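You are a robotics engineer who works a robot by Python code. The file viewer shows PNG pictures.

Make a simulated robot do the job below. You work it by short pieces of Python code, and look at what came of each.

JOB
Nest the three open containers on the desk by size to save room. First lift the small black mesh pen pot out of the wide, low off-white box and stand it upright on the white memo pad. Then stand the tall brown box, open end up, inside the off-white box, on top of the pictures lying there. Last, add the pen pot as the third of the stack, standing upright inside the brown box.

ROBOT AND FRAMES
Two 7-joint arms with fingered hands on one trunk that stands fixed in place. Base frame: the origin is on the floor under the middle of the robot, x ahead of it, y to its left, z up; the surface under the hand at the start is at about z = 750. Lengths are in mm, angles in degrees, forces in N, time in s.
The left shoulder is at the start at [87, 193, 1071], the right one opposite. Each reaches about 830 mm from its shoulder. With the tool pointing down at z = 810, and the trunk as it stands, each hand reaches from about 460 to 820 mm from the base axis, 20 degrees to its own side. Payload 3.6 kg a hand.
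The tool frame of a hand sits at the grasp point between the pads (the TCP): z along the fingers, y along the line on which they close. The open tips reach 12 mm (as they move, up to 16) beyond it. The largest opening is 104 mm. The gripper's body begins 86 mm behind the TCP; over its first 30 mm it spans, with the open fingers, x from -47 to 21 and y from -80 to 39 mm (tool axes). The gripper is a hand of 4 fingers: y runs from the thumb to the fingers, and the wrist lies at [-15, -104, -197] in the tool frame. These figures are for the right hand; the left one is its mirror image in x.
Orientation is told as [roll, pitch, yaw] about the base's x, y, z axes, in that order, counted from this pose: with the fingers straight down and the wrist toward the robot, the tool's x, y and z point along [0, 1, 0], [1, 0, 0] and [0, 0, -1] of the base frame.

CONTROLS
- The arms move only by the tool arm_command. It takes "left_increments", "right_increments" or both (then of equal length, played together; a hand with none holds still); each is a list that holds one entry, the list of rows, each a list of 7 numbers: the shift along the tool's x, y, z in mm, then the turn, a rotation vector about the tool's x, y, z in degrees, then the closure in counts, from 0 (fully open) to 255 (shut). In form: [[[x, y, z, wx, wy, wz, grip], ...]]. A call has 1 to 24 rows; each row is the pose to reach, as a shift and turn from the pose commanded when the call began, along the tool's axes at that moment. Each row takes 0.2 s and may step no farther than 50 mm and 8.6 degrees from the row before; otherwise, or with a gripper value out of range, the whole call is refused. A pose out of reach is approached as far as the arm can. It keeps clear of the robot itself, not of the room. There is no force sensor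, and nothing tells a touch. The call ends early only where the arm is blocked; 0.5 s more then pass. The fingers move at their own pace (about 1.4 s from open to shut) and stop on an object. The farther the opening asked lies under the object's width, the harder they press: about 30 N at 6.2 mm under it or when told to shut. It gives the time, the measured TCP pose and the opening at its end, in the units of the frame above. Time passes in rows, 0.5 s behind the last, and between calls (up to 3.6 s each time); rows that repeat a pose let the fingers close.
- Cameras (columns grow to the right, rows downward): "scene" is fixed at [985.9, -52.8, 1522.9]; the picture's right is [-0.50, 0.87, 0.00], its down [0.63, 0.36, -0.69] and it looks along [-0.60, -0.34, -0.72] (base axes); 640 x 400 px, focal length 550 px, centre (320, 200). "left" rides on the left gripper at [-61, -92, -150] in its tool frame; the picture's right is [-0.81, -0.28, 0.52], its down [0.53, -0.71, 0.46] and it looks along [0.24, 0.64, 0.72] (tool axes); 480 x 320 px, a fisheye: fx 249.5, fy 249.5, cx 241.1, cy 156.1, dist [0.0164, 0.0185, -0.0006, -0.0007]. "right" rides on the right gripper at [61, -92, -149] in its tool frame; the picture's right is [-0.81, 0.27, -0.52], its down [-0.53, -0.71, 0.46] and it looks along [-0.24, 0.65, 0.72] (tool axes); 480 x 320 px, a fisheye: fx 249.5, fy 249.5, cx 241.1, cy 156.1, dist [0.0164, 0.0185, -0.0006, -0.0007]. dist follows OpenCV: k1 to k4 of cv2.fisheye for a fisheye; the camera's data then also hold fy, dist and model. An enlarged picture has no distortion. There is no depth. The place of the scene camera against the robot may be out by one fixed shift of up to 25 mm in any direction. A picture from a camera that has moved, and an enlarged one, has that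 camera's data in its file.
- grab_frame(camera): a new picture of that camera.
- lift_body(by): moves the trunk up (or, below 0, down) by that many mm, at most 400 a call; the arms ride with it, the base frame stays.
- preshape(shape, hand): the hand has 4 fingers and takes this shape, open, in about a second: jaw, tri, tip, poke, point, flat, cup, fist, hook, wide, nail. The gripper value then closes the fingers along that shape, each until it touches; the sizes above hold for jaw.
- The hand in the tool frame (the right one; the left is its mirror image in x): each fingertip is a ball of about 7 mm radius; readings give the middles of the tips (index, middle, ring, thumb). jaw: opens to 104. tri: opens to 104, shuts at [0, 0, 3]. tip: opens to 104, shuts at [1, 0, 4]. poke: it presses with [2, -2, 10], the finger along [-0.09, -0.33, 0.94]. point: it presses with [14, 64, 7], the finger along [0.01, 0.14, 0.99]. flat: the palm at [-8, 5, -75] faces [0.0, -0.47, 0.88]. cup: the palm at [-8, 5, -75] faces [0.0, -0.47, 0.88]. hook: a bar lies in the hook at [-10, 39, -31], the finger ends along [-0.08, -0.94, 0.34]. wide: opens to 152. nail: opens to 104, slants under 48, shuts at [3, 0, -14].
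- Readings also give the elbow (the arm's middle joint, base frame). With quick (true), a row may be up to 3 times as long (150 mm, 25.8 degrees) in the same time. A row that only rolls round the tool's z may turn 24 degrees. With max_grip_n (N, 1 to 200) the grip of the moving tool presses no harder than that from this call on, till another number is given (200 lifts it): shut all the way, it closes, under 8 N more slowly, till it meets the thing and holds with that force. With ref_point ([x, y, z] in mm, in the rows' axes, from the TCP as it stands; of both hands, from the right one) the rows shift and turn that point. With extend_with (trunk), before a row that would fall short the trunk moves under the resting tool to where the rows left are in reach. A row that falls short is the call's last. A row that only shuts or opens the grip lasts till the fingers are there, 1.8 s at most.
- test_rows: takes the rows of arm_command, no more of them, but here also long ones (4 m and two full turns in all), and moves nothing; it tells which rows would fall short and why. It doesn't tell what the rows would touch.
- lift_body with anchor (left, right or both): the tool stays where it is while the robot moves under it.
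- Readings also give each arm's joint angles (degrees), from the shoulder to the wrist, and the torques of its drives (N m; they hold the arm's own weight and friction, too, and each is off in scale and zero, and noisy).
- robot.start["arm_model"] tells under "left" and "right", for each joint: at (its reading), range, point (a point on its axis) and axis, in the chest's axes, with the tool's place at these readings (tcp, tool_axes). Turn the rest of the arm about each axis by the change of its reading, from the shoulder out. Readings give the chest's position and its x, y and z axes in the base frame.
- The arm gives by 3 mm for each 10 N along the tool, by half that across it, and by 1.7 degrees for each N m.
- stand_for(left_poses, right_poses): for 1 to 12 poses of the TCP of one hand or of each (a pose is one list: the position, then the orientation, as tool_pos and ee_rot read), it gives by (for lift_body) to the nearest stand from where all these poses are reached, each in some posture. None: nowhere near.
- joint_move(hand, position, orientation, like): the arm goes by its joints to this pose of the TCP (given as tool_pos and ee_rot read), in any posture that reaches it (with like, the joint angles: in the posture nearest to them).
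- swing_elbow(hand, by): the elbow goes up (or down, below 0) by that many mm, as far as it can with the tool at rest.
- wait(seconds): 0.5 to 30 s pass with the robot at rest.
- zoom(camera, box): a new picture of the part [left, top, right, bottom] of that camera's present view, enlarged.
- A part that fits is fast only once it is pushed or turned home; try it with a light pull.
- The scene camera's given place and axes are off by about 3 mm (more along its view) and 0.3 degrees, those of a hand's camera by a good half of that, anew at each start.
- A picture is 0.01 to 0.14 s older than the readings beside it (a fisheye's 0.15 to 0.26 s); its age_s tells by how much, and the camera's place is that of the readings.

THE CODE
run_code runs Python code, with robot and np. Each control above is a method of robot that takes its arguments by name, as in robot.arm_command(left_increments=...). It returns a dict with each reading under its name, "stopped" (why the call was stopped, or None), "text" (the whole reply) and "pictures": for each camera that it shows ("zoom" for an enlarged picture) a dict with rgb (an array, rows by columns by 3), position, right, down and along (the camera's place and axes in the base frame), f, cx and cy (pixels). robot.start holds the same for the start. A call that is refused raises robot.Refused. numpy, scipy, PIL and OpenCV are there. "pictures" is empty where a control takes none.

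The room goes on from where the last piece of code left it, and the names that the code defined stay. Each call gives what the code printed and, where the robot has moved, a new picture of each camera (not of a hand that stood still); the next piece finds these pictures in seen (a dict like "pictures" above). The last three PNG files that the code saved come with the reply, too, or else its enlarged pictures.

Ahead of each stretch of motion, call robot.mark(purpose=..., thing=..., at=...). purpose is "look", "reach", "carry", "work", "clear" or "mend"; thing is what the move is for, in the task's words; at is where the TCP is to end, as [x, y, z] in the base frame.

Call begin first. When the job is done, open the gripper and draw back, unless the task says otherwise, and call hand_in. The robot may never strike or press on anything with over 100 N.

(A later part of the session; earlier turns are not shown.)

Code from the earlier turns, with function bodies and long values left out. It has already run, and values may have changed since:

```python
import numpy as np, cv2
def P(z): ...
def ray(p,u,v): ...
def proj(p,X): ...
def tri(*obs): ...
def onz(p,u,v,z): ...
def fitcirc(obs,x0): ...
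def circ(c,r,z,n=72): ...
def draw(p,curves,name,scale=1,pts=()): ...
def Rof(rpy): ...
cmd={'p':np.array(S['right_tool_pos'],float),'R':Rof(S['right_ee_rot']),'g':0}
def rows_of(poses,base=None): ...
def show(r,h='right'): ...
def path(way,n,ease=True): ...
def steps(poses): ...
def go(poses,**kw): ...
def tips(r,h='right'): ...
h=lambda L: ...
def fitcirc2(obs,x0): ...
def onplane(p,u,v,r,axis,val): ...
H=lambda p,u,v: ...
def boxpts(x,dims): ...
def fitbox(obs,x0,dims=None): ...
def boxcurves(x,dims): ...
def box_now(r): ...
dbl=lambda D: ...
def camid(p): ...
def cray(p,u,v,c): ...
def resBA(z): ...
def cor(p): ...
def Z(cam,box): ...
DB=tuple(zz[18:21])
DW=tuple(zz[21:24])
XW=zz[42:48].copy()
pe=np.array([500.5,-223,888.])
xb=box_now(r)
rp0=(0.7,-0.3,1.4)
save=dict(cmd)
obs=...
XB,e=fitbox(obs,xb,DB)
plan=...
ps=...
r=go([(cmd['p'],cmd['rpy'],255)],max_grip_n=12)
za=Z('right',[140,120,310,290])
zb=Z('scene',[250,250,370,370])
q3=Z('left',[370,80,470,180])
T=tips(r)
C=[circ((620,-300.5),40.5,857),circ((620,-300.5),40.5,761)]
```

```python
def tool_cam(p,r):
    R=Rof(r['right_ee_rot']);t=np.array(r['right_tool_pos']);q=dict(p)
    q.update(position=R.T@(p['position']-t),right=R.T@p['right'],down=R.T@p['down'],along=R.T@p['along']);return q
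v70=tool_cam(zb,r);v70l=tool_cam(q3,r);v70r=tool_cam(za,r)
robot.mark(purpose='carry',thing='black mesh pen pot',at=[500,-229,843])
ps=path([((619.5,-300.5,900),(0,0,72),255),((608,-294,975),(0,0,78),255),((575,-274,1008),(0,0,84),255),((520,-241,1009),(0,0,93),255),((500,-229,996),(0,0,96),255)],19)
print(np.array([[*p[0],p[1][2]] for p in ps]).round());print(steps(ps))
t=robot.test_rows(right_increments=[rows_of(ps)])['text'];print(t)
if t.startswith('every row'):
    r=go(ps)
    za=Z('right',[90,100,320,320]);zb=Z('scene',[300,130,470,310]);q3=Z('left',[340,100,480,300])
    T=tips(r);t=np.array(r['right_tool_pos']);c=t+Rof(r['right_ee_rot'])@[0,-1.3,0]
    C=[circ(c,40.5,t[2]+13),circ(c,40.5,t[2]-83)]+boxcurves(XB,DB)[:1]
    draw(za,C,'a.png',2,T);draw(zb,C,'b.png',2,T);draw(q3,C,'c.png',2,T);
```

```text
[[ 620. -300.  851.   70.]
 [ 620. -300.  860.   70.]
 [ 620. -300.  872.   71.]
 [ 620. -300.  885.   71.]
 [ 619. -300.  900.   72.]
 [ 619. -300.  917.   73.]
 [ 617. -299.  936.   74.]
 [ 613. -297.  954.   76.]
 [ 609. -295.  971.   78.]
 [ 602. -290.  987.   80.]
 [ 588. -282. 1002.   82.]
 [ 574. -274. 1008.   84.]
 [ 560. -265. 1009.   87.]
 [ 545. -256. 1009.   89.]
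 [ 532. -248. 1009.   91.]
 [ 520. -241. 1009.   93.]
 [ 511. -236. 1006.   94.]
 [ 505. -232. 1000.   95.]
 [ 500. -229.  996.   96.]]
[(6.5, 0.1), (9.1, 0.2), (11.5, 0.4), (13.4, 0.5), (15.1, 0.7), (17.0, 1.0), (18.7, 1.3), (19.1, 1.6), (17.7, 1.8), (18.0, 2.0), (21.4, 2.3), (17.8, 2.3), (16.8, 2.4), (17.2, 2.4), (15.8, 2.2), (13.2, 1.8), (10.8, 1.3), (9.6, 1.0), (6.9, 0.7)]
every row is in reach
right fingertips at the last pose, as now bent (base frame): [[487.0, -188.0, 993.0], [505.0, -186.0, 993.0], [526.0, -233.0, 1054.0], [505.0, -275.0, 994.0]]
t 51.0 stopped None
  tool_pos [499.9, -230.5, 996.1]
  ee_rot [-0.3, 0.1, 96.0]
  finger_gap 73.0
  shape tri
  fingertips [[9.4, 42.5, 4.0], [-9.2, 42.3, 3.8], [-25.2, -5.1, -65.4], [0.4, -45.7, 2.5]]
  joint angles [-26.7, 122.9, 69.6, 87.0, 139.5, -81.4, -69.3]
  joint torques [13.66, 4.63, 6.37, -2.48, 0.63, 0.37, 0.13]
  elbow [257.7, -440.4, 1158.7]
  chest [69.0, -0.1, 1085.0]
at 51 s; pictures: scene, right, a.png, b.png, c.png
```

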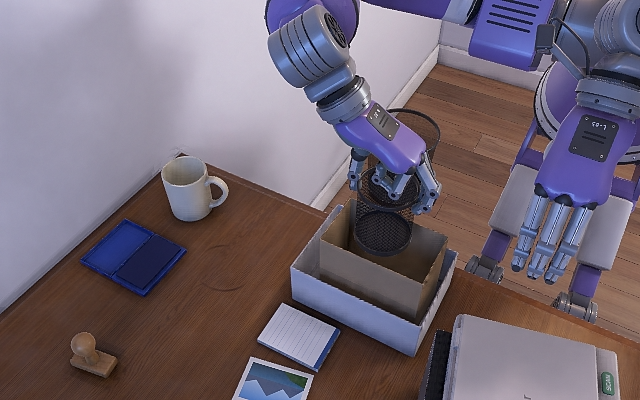

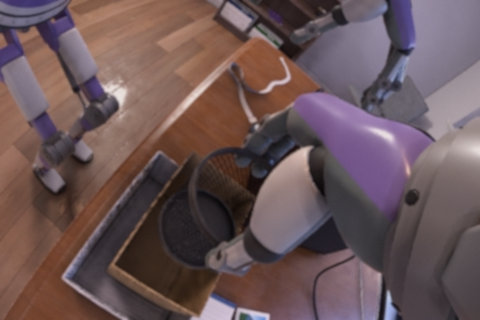

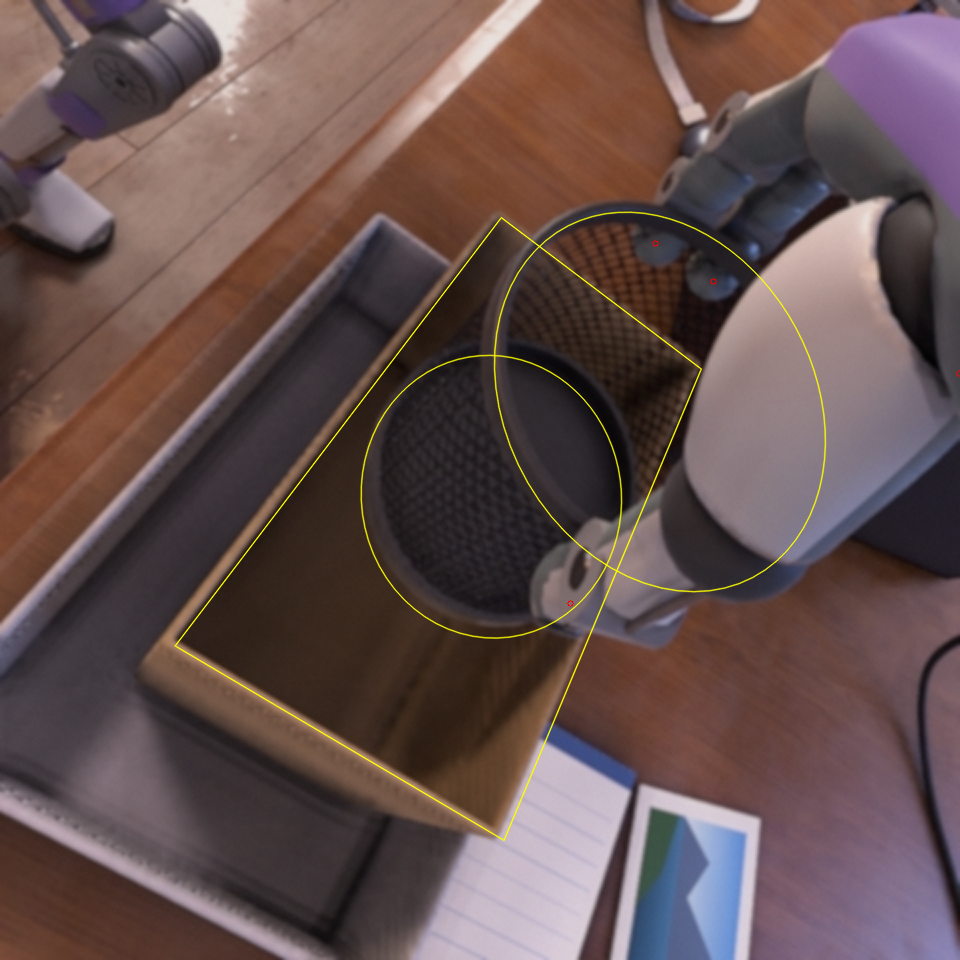

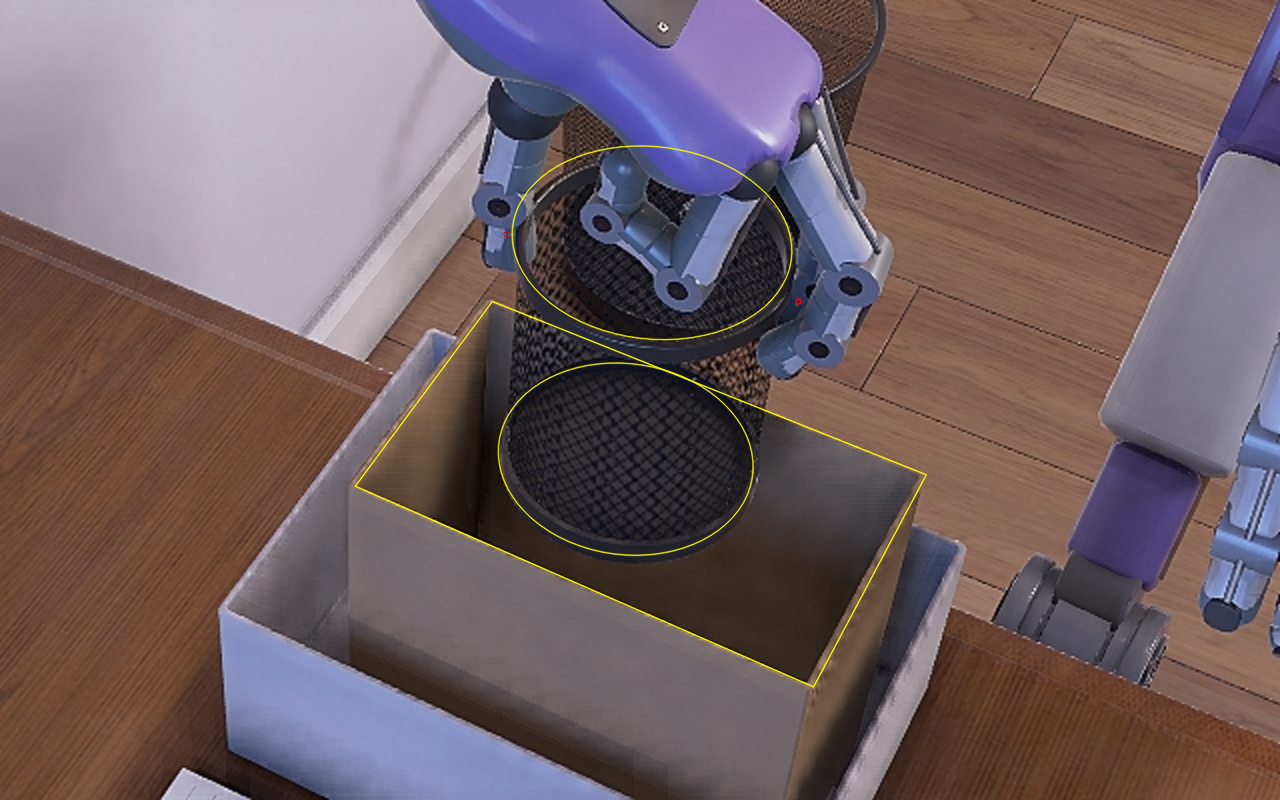

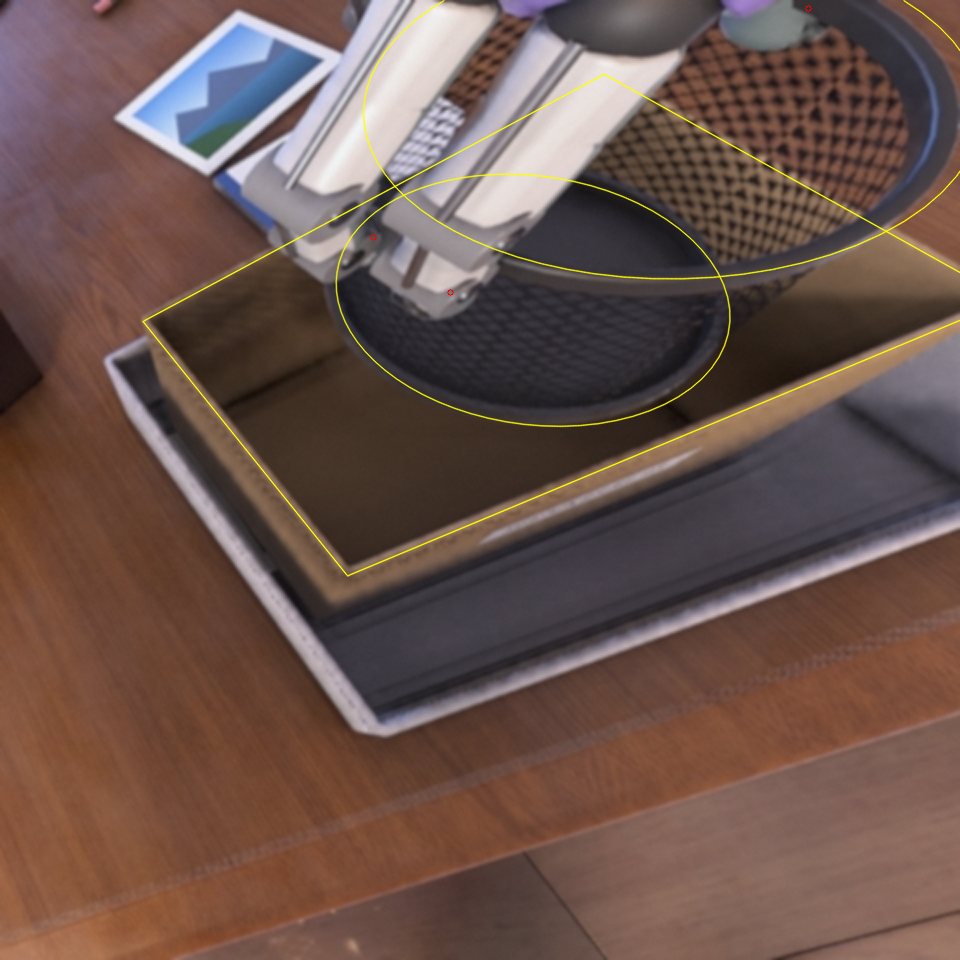

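```python
v96=tool_cam(zb,r)
print('mid PIP',tri(H(v70,667,488),H(v96,851,286)),'mid DIP',tri(H(v70,657,541),H(v96,818,350)))
print('ring PIP',tri(H(v70,476,437),H(v96,679,290)),'ring DIP',tri(H(v70,410,320),H(v96,601,222)))
print('ring MCP ball',tri(H(v70,510,320),H(v96,755,178)))
print('thumb pin',onplane(zb,498/2,207/2,r,0,-10),'ring pin',onplane(zb,679/2,290/2,r,0,-40),'palm low edge',onplane(zb,700/2,194/2,r,0,-44),onplane(zb,500/2,78/2,r,0,-30))
foot=[(zb,h([(502,465),(540,531),(635,563),(720,535),(757,478)])),(q3,h([(326,290),(370,365),(450,406),(560,422),(660,404),(724,340)])),(za,h([(364,480),(385,560),(440,612),(490,625)]))]
print('foot',fitcirc(foot,[500,-230,914,40.5]))
print('TCP',r['right_tool_pos'],'box',XB.round(1))
y1=Z('left',[350,150,430,230]);y2=Z('right',[110,230,220,320])
D=boxpts(XB,DB);Ci=boxcurves(XB,(DB[0]-4,DB[1]-4,DB[2]))[:1]+boxcurves(XB,DB)[:1]
draw(y1,Ci,'a.png',2);draw(y2,Ci,'b.png',2);
```

```text
mid PIP (array([-18.8,  59.7, -35.8]), [0.9, 0.9]) mid DIP (array([-17.1,  54. ,  -6.7]), [1.1, 1.1])
ring PIP (array([-35.7,  19. , -29.1]), [2.8, 2.8]) ring DIP (array([-33.5,  -4.9, -42.6]), [3.7, 3.7])
ring MCP ball (array([-34. ,  32.1, -77.7]), [0.5, 0.5])
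thumb pin [-10.  -45.2 -17.3] ring pin [-40.   18.1 -35.8] palm low edge [-44.   21.  -75.7] [-30.  -40.2 -83.3]
foot (array([ 501. , -229.9,  912.6,   40.6]), array([-0.2,  1. ,  1.2, -0.3,  0.3,  0.2, -0.3, -1.3, -1. ,  0.8,  1.8,
        0.8, -0.1, -1.1, -1.8]))
TCP [499.9, -230.5, 996.1] box [ 500.1 -225.3  904.8   -0.2    0.    -0.1]
at 51 s; pictures: a.png, b.png
```

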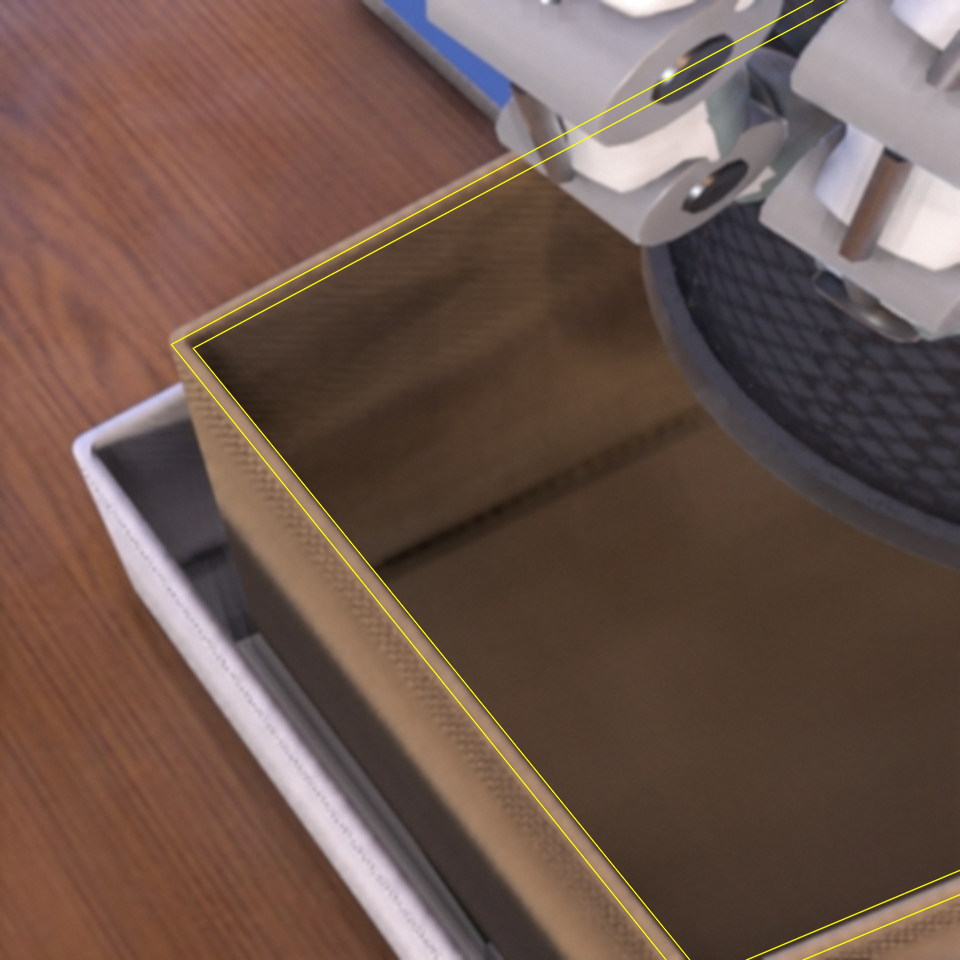

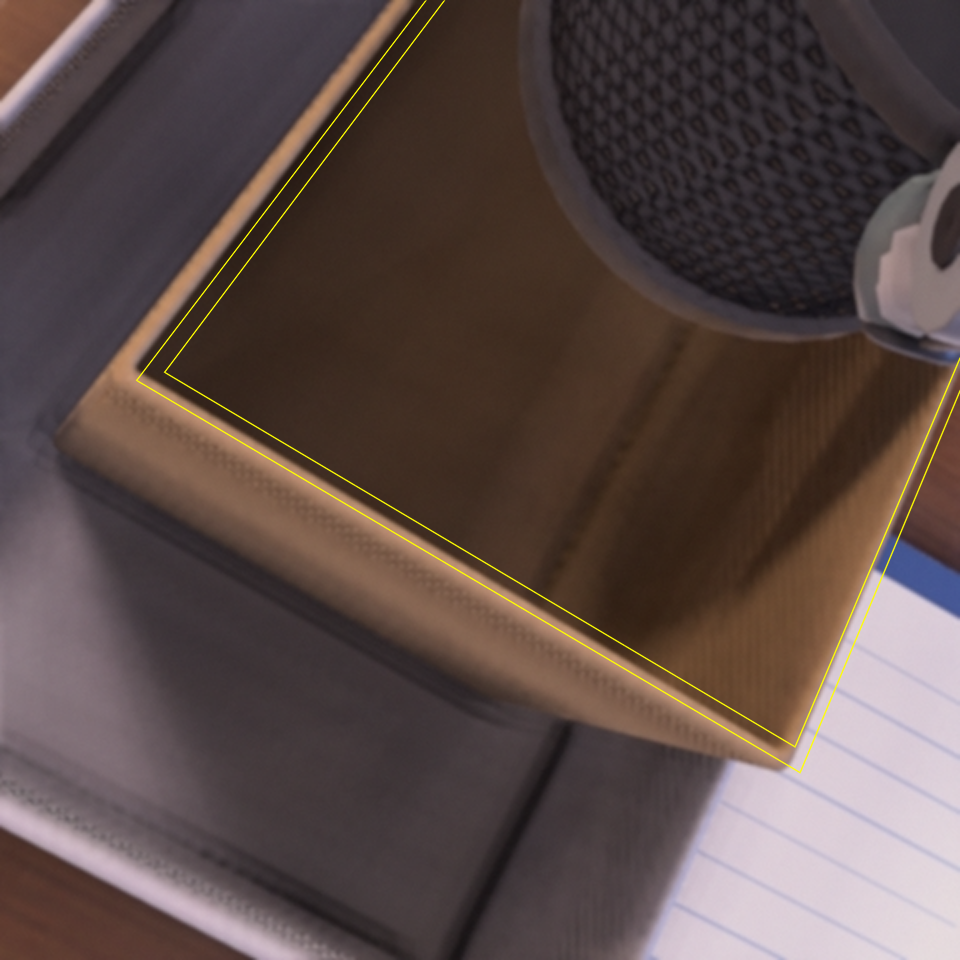

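```python
robot.mark(purpose='carry',thing='black mesh pen pot',at=[498.5,-230,842])
ps=path([((498.3,-229,980),(0,0,96),255),((498.3,-229,849),(0,0,96),255)],13)
ps+=[(np.array([498.3,-229,844.]),(0,0,96),255),(np.array([498.3,-229,840.]),(0,0,96),255)]
print(steps(ps))
r=go(ps)
za=Z('right',[60,60,330,320]);zb=Z('scene',[300,170,470,340]);q3=Z('left',[340,100,480,300])
T=tips(r);t=np.array(r['right_tool_pos']);c=t+Rof(r['right_ee_rot'])@[-1,0,0]
C=[circ(c,40.5,t[2]+13),circ(c,40.5,t[2]-83)]+boxcurves(XB,DB)[:1]
draw(za,C,'a.png',2,T);draw(zb,C[2:],'b.png',2,T);draw(q3,C,'c.png',2,T);
```

```text
[(5.6, 0.0), (8.4, 0.0), (10.8, 0.0), (12.6, 0.0), (13.9, 0.0), (14.7, 0.0), (15.0, 0.0), (14.7, 0.0), (13.9, 0.0), (12.6, 0.0), (10.8, 0.0), (8.5, 0.0), (5.6, 0.0), (5.0, 0.0), (4.0, 0.0)]
t 54.4 stopped None
  tool_pos [499.7, -227.4, 843.5]
  ee_rot [-0.3, 0.0, 96.0]
  finger_gap 72.7
  shape tri
  fingertips [[9.4, 42.5, 4.0], [-9.2, 42.3, 3.8], [-25.2, -5.1, -65.4], [0.4, -45.7, 2.5]]
  joint angles [-41.8, 120.9, 64.8, 91.8, 134.1, -64.7, -78.5]
  joint torques [12.32, 2.58, 5.32, -1.02, 0.23, 0.1, 0.08]
  elbow [265.3, -445.3, 1103.5]
  chest [68.9, 1.5, 1082.8]
at 54 s; pictures: scene, right, a.png, b.png, c.png
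```

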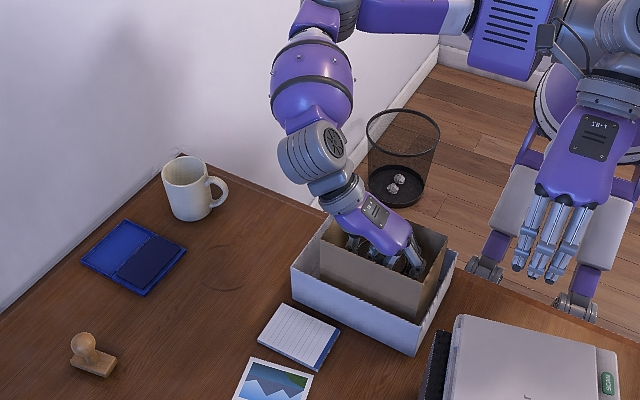

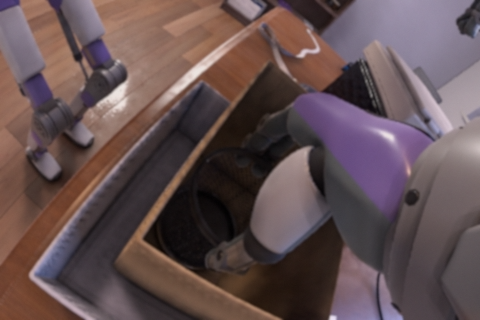

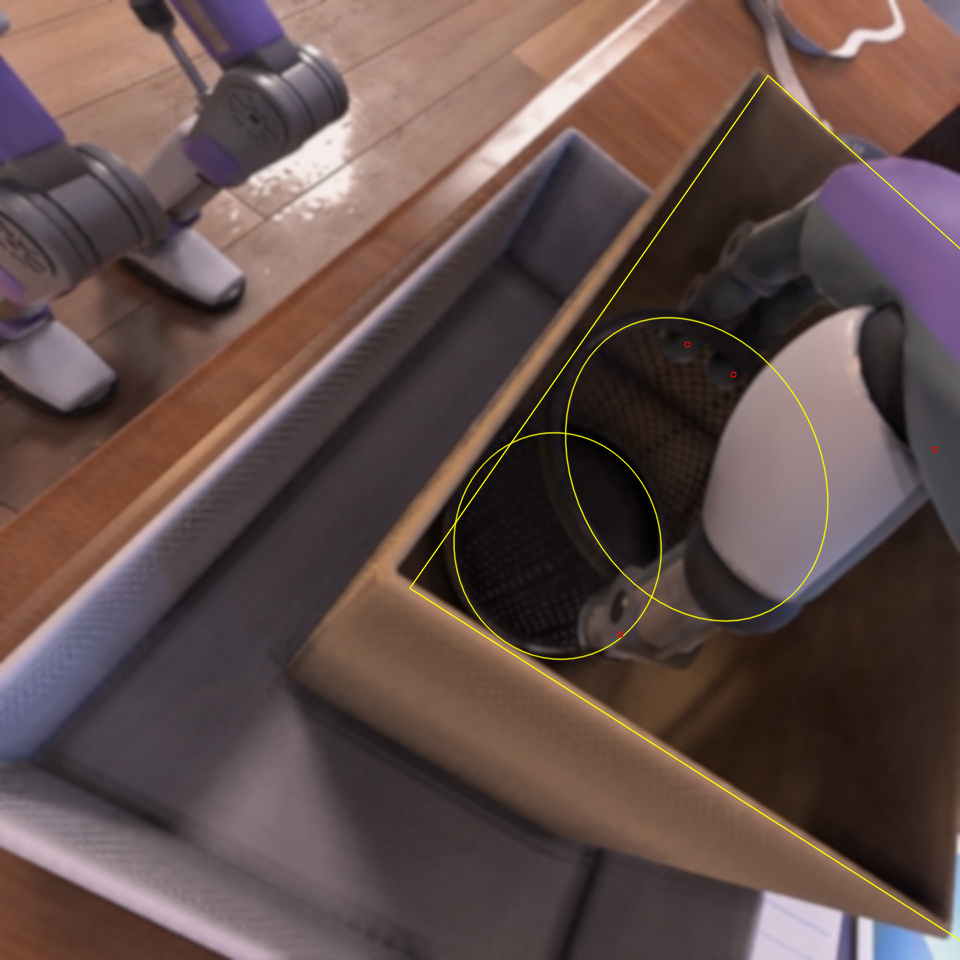

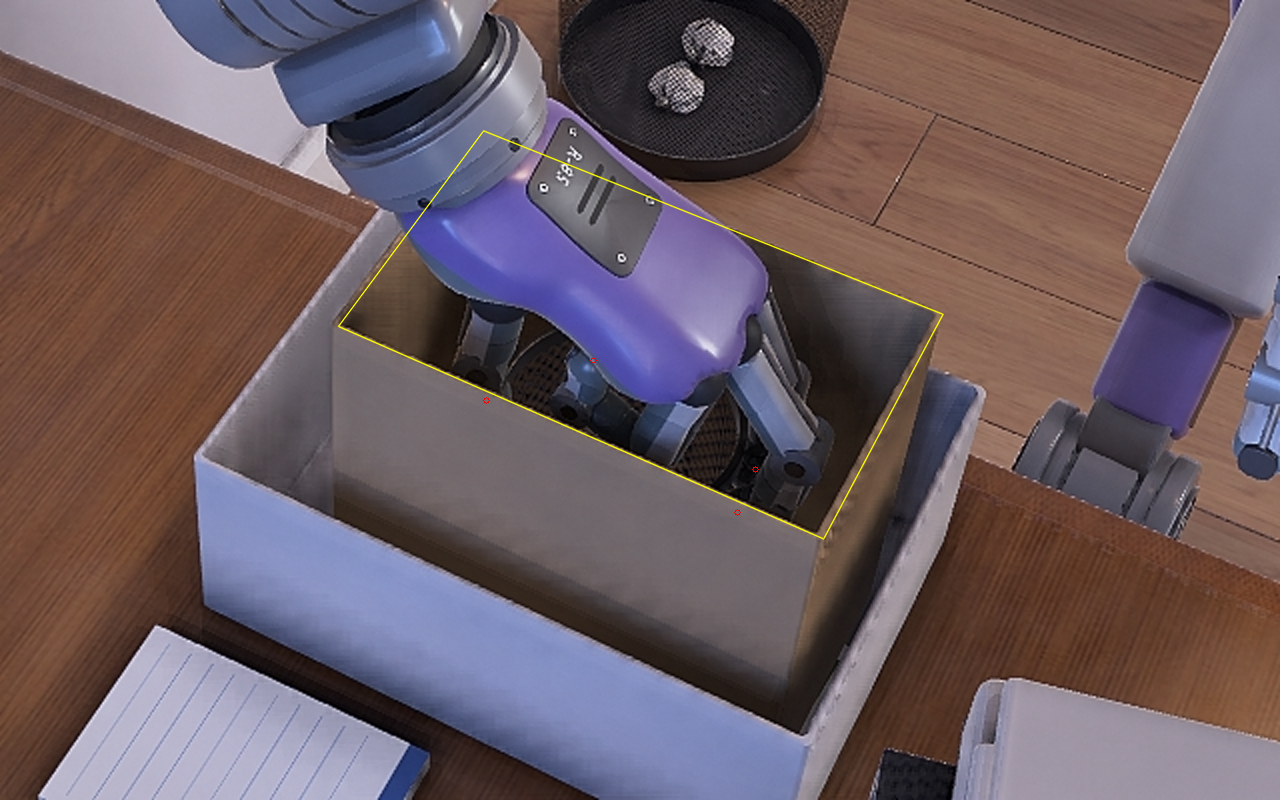

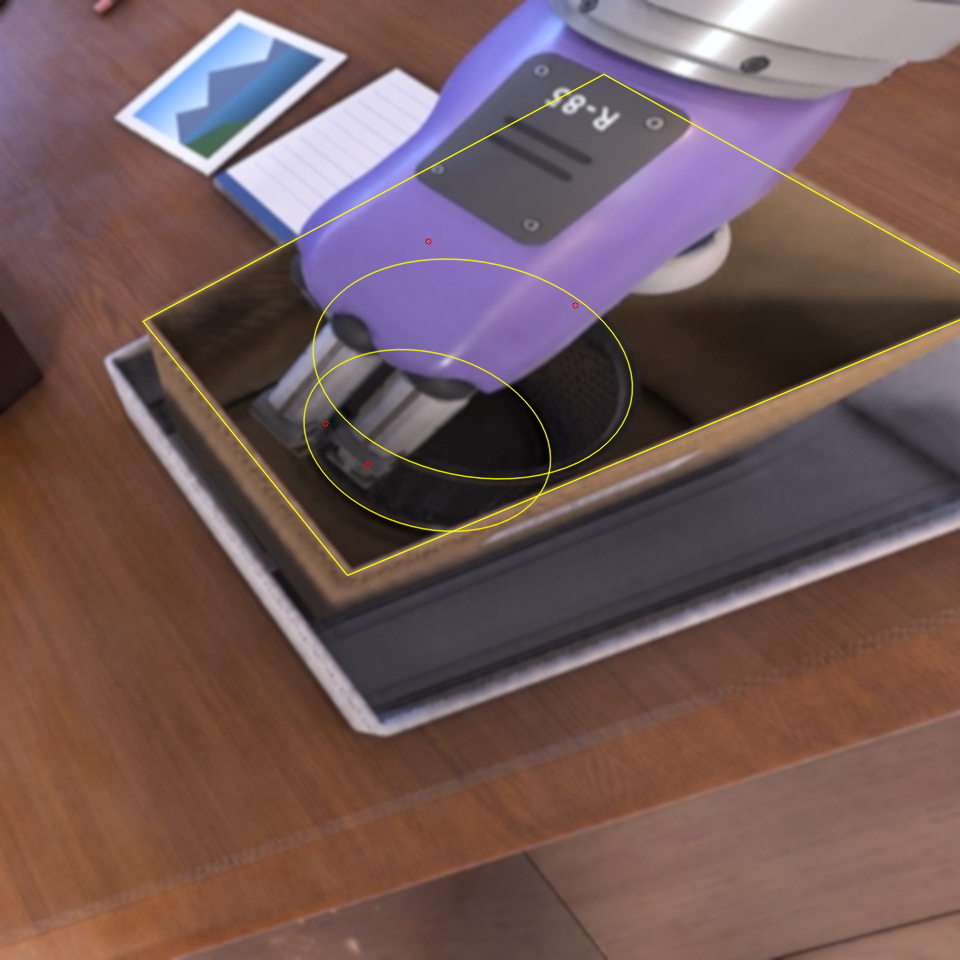

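```python
robot.mark(purpose='clear',thing='black mesh pen pot',at=[470,-290,1010])
p0=np.array([498.3,-229.3,839.0])
ps=[(p0,(0,0,96),255),(p0,(0,0,96),24)]
save=dict(cmd);cmd.update(p=p0,g=24)
ps+=path([((498.3,-229.3,880),(0,0,96),24),((498.3,-229.3,930),(0,0,96),24),((491,-244,982),(0,0,93),8),((470,-290,1010),(0,0,85),0)],15)
cmd.update(save)
print(np.array([[*p[0],p[1][2],p[2]] for p in ps]).round());print(steps(ps))
t=robot.test_rows(right_increments=[rows_of(ps)])['text'];print(t)
if t.startswith('every row'):
    r=go(ps)
    za=Z('right',[120,90,330,300]);zb=Z('scene',[270,180,470,365]);q3=Z('left',[340,100,480,300])
    C=boxcurves(XB,DB)[:1]+boxcurves(XW,DW)[:1]+[circ((500,-228),40.5,855)]
    draw(za,C,'a.png',2);draw(zb,C,'b.png',2);draw(q3,C,'c.png',2);
```

```text
[[ 498. -229.  839.   96.  255.]
 [ 498. -229.  839.   96.   24.]
 [ 498. -229.  845.   96.   24.]
 [ 498. -229.  855.   96.   24.]
 [ 498. -229.  867.   96.   24.]
 [ 498. -229.  881.   96.   24.]
 [ 498. -229.  897.   96.   24.]
 [ 498. -229.  914.   96.   24.]
 [ 498. -229.  932.   96.   24.]
 [ 497. -232.  950.   95.   20.]
 [ 494. -237.  968.   94.   13.]
 [ 491. -244.  982.   93.    8.]
 [ 487. -252.  992.   91.    5.]
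 [ 482. -263.  999.   90.    3.]
 [ 477. -274. 1005.   88.    1.]
 [ 473. -283. 1008.   86.    0.]
 [ 470. -290. 1010.   85.   -0.]]
[(1.0, 0.0), (0.0, 0.0), (6.4, 0.0), (9.5, 0.0), (12.1, 0.0), (14.2, 0.0), (15.9, 0.0), (17.1, 0.0), (17.5, 0.0), (18.9, 0.5), (18.9, 1.1), (15.6, 1.3), (13.5, 1.5), (14.0, 1.9), (13.1, 1.9), (10.9, 1.6), (7.6, 1.1)]
every row is in reach
right fingertips at the last pose, as now bent (base frame): [[465.0, -247.0, 1007.0], [483.0, -249.0, 1007.0], [495.0, -297.0, 1076.0], [466.0, -335.0, 1008.0]]
t 59.0 stopped None
  tool_pos [469.2, -288.5, 1012.2]
  ee_rot [0.0, 0.1, 85.2]
  finger_gap 100.6
  shape tri
  fingertips [[8.8, 53.5, 4.1], [-8.8, 57.7, 3.6], [-25.3, -7.2, -55.3], [0.4, -59.7, 2.3]]
  joint angles [-19.1, 111.5, 67.4, 91.7, 135.9, -83.9, -61.8]
  joint torques [10.49, 7.1, 5.7, -2.59, 0.45, 0.3, 0.04]
  elbow [206.9, -473.5, 1146.9]
  chest [69.2, 1.4, 1082.7]
at 59 s; pictures: scene, right, a.png, b.png, c.png
```

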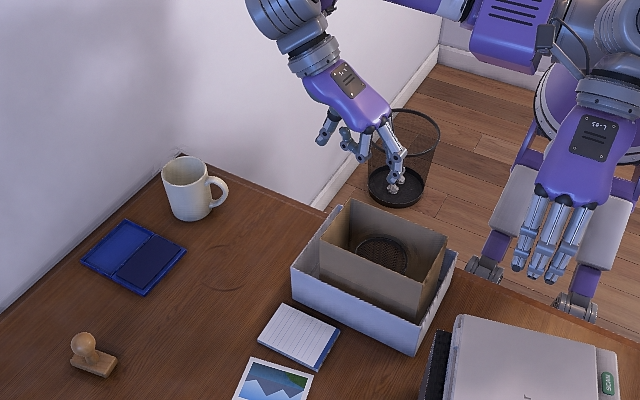

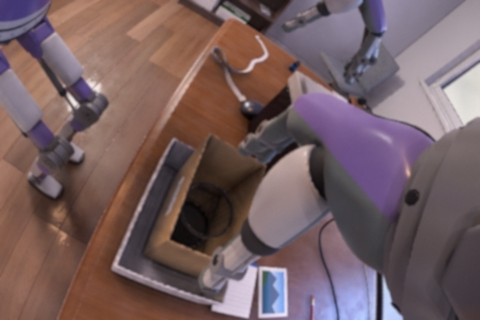

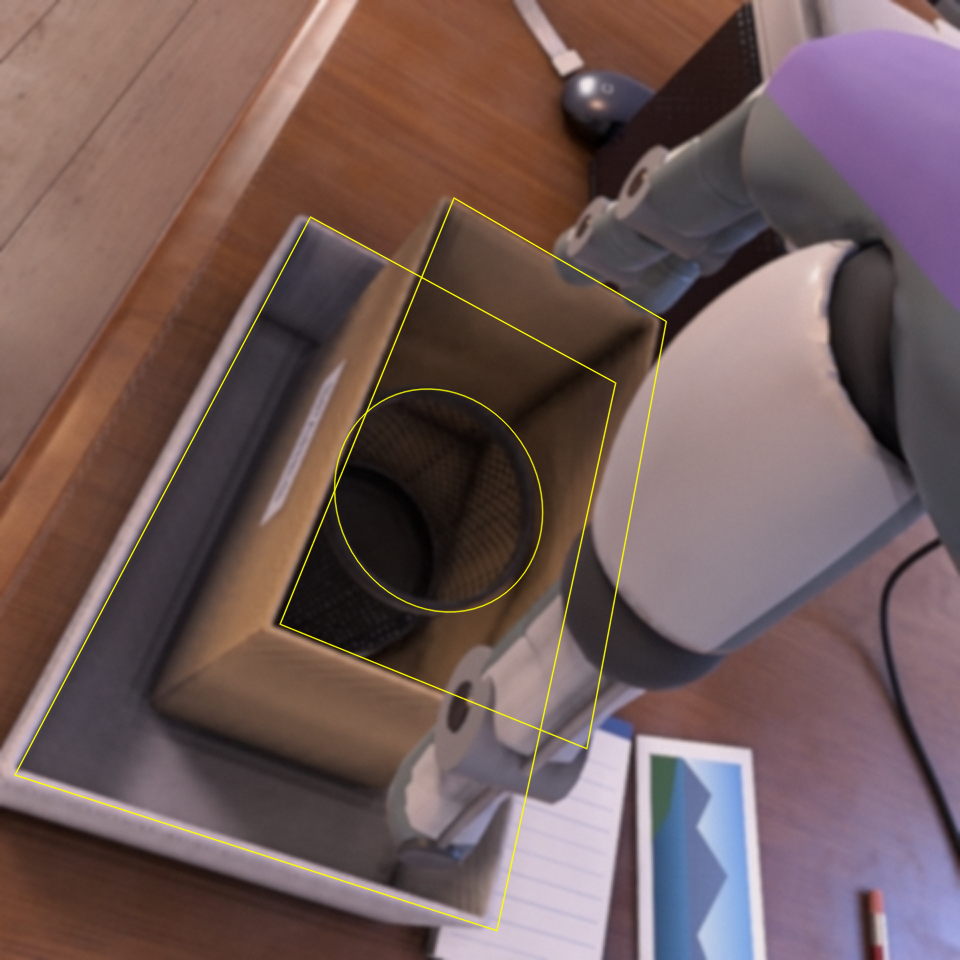

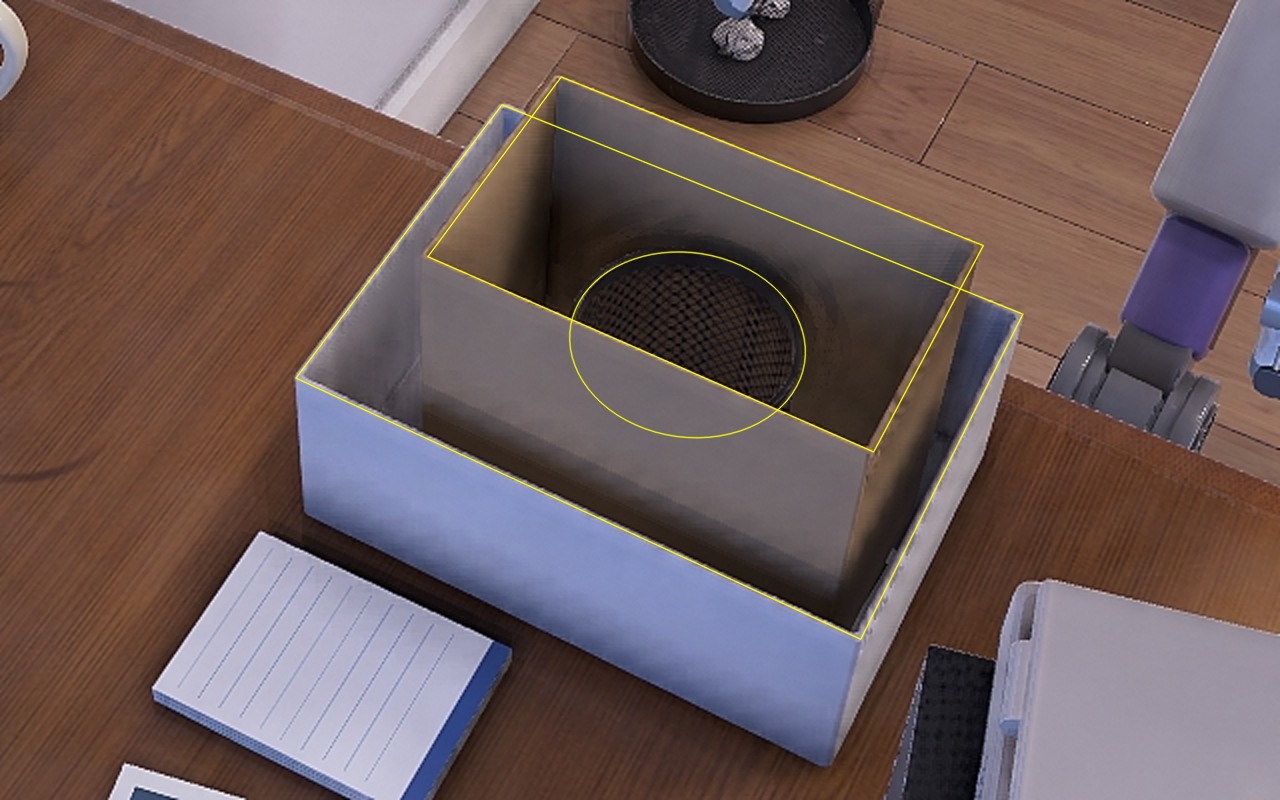

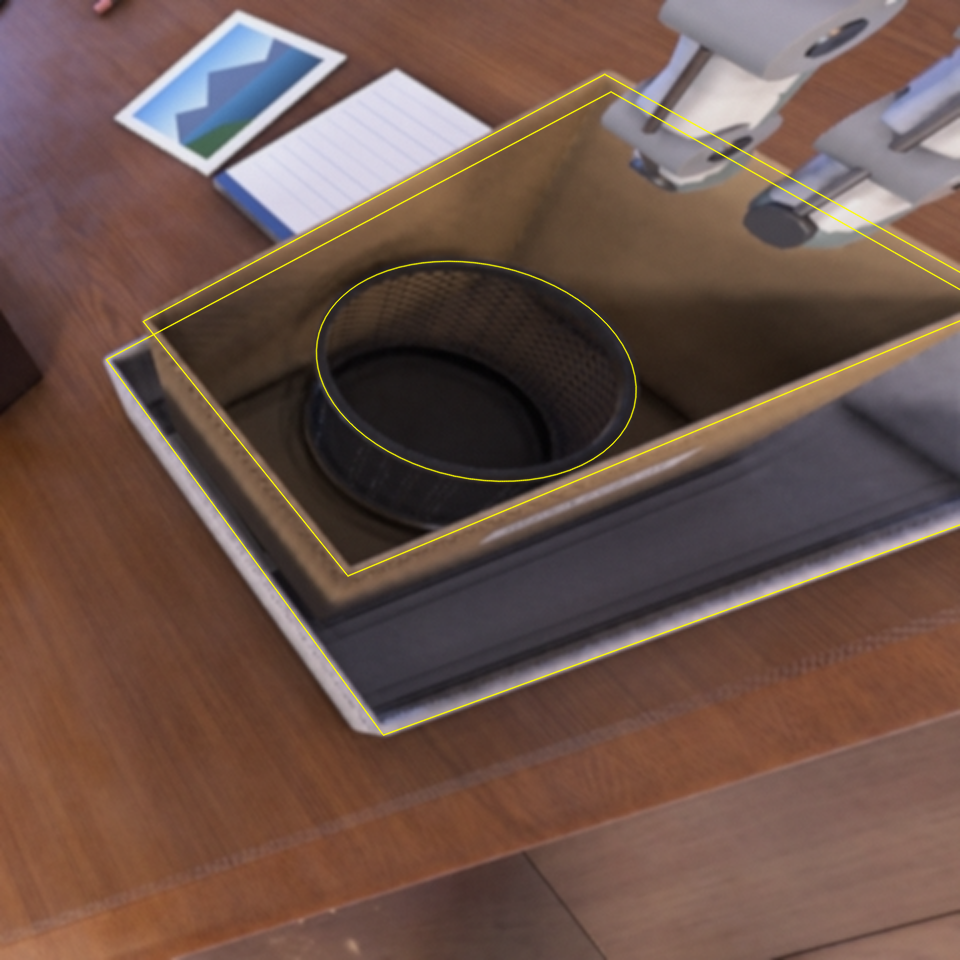

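Request:
hand_in()

```text
Handed in.
```

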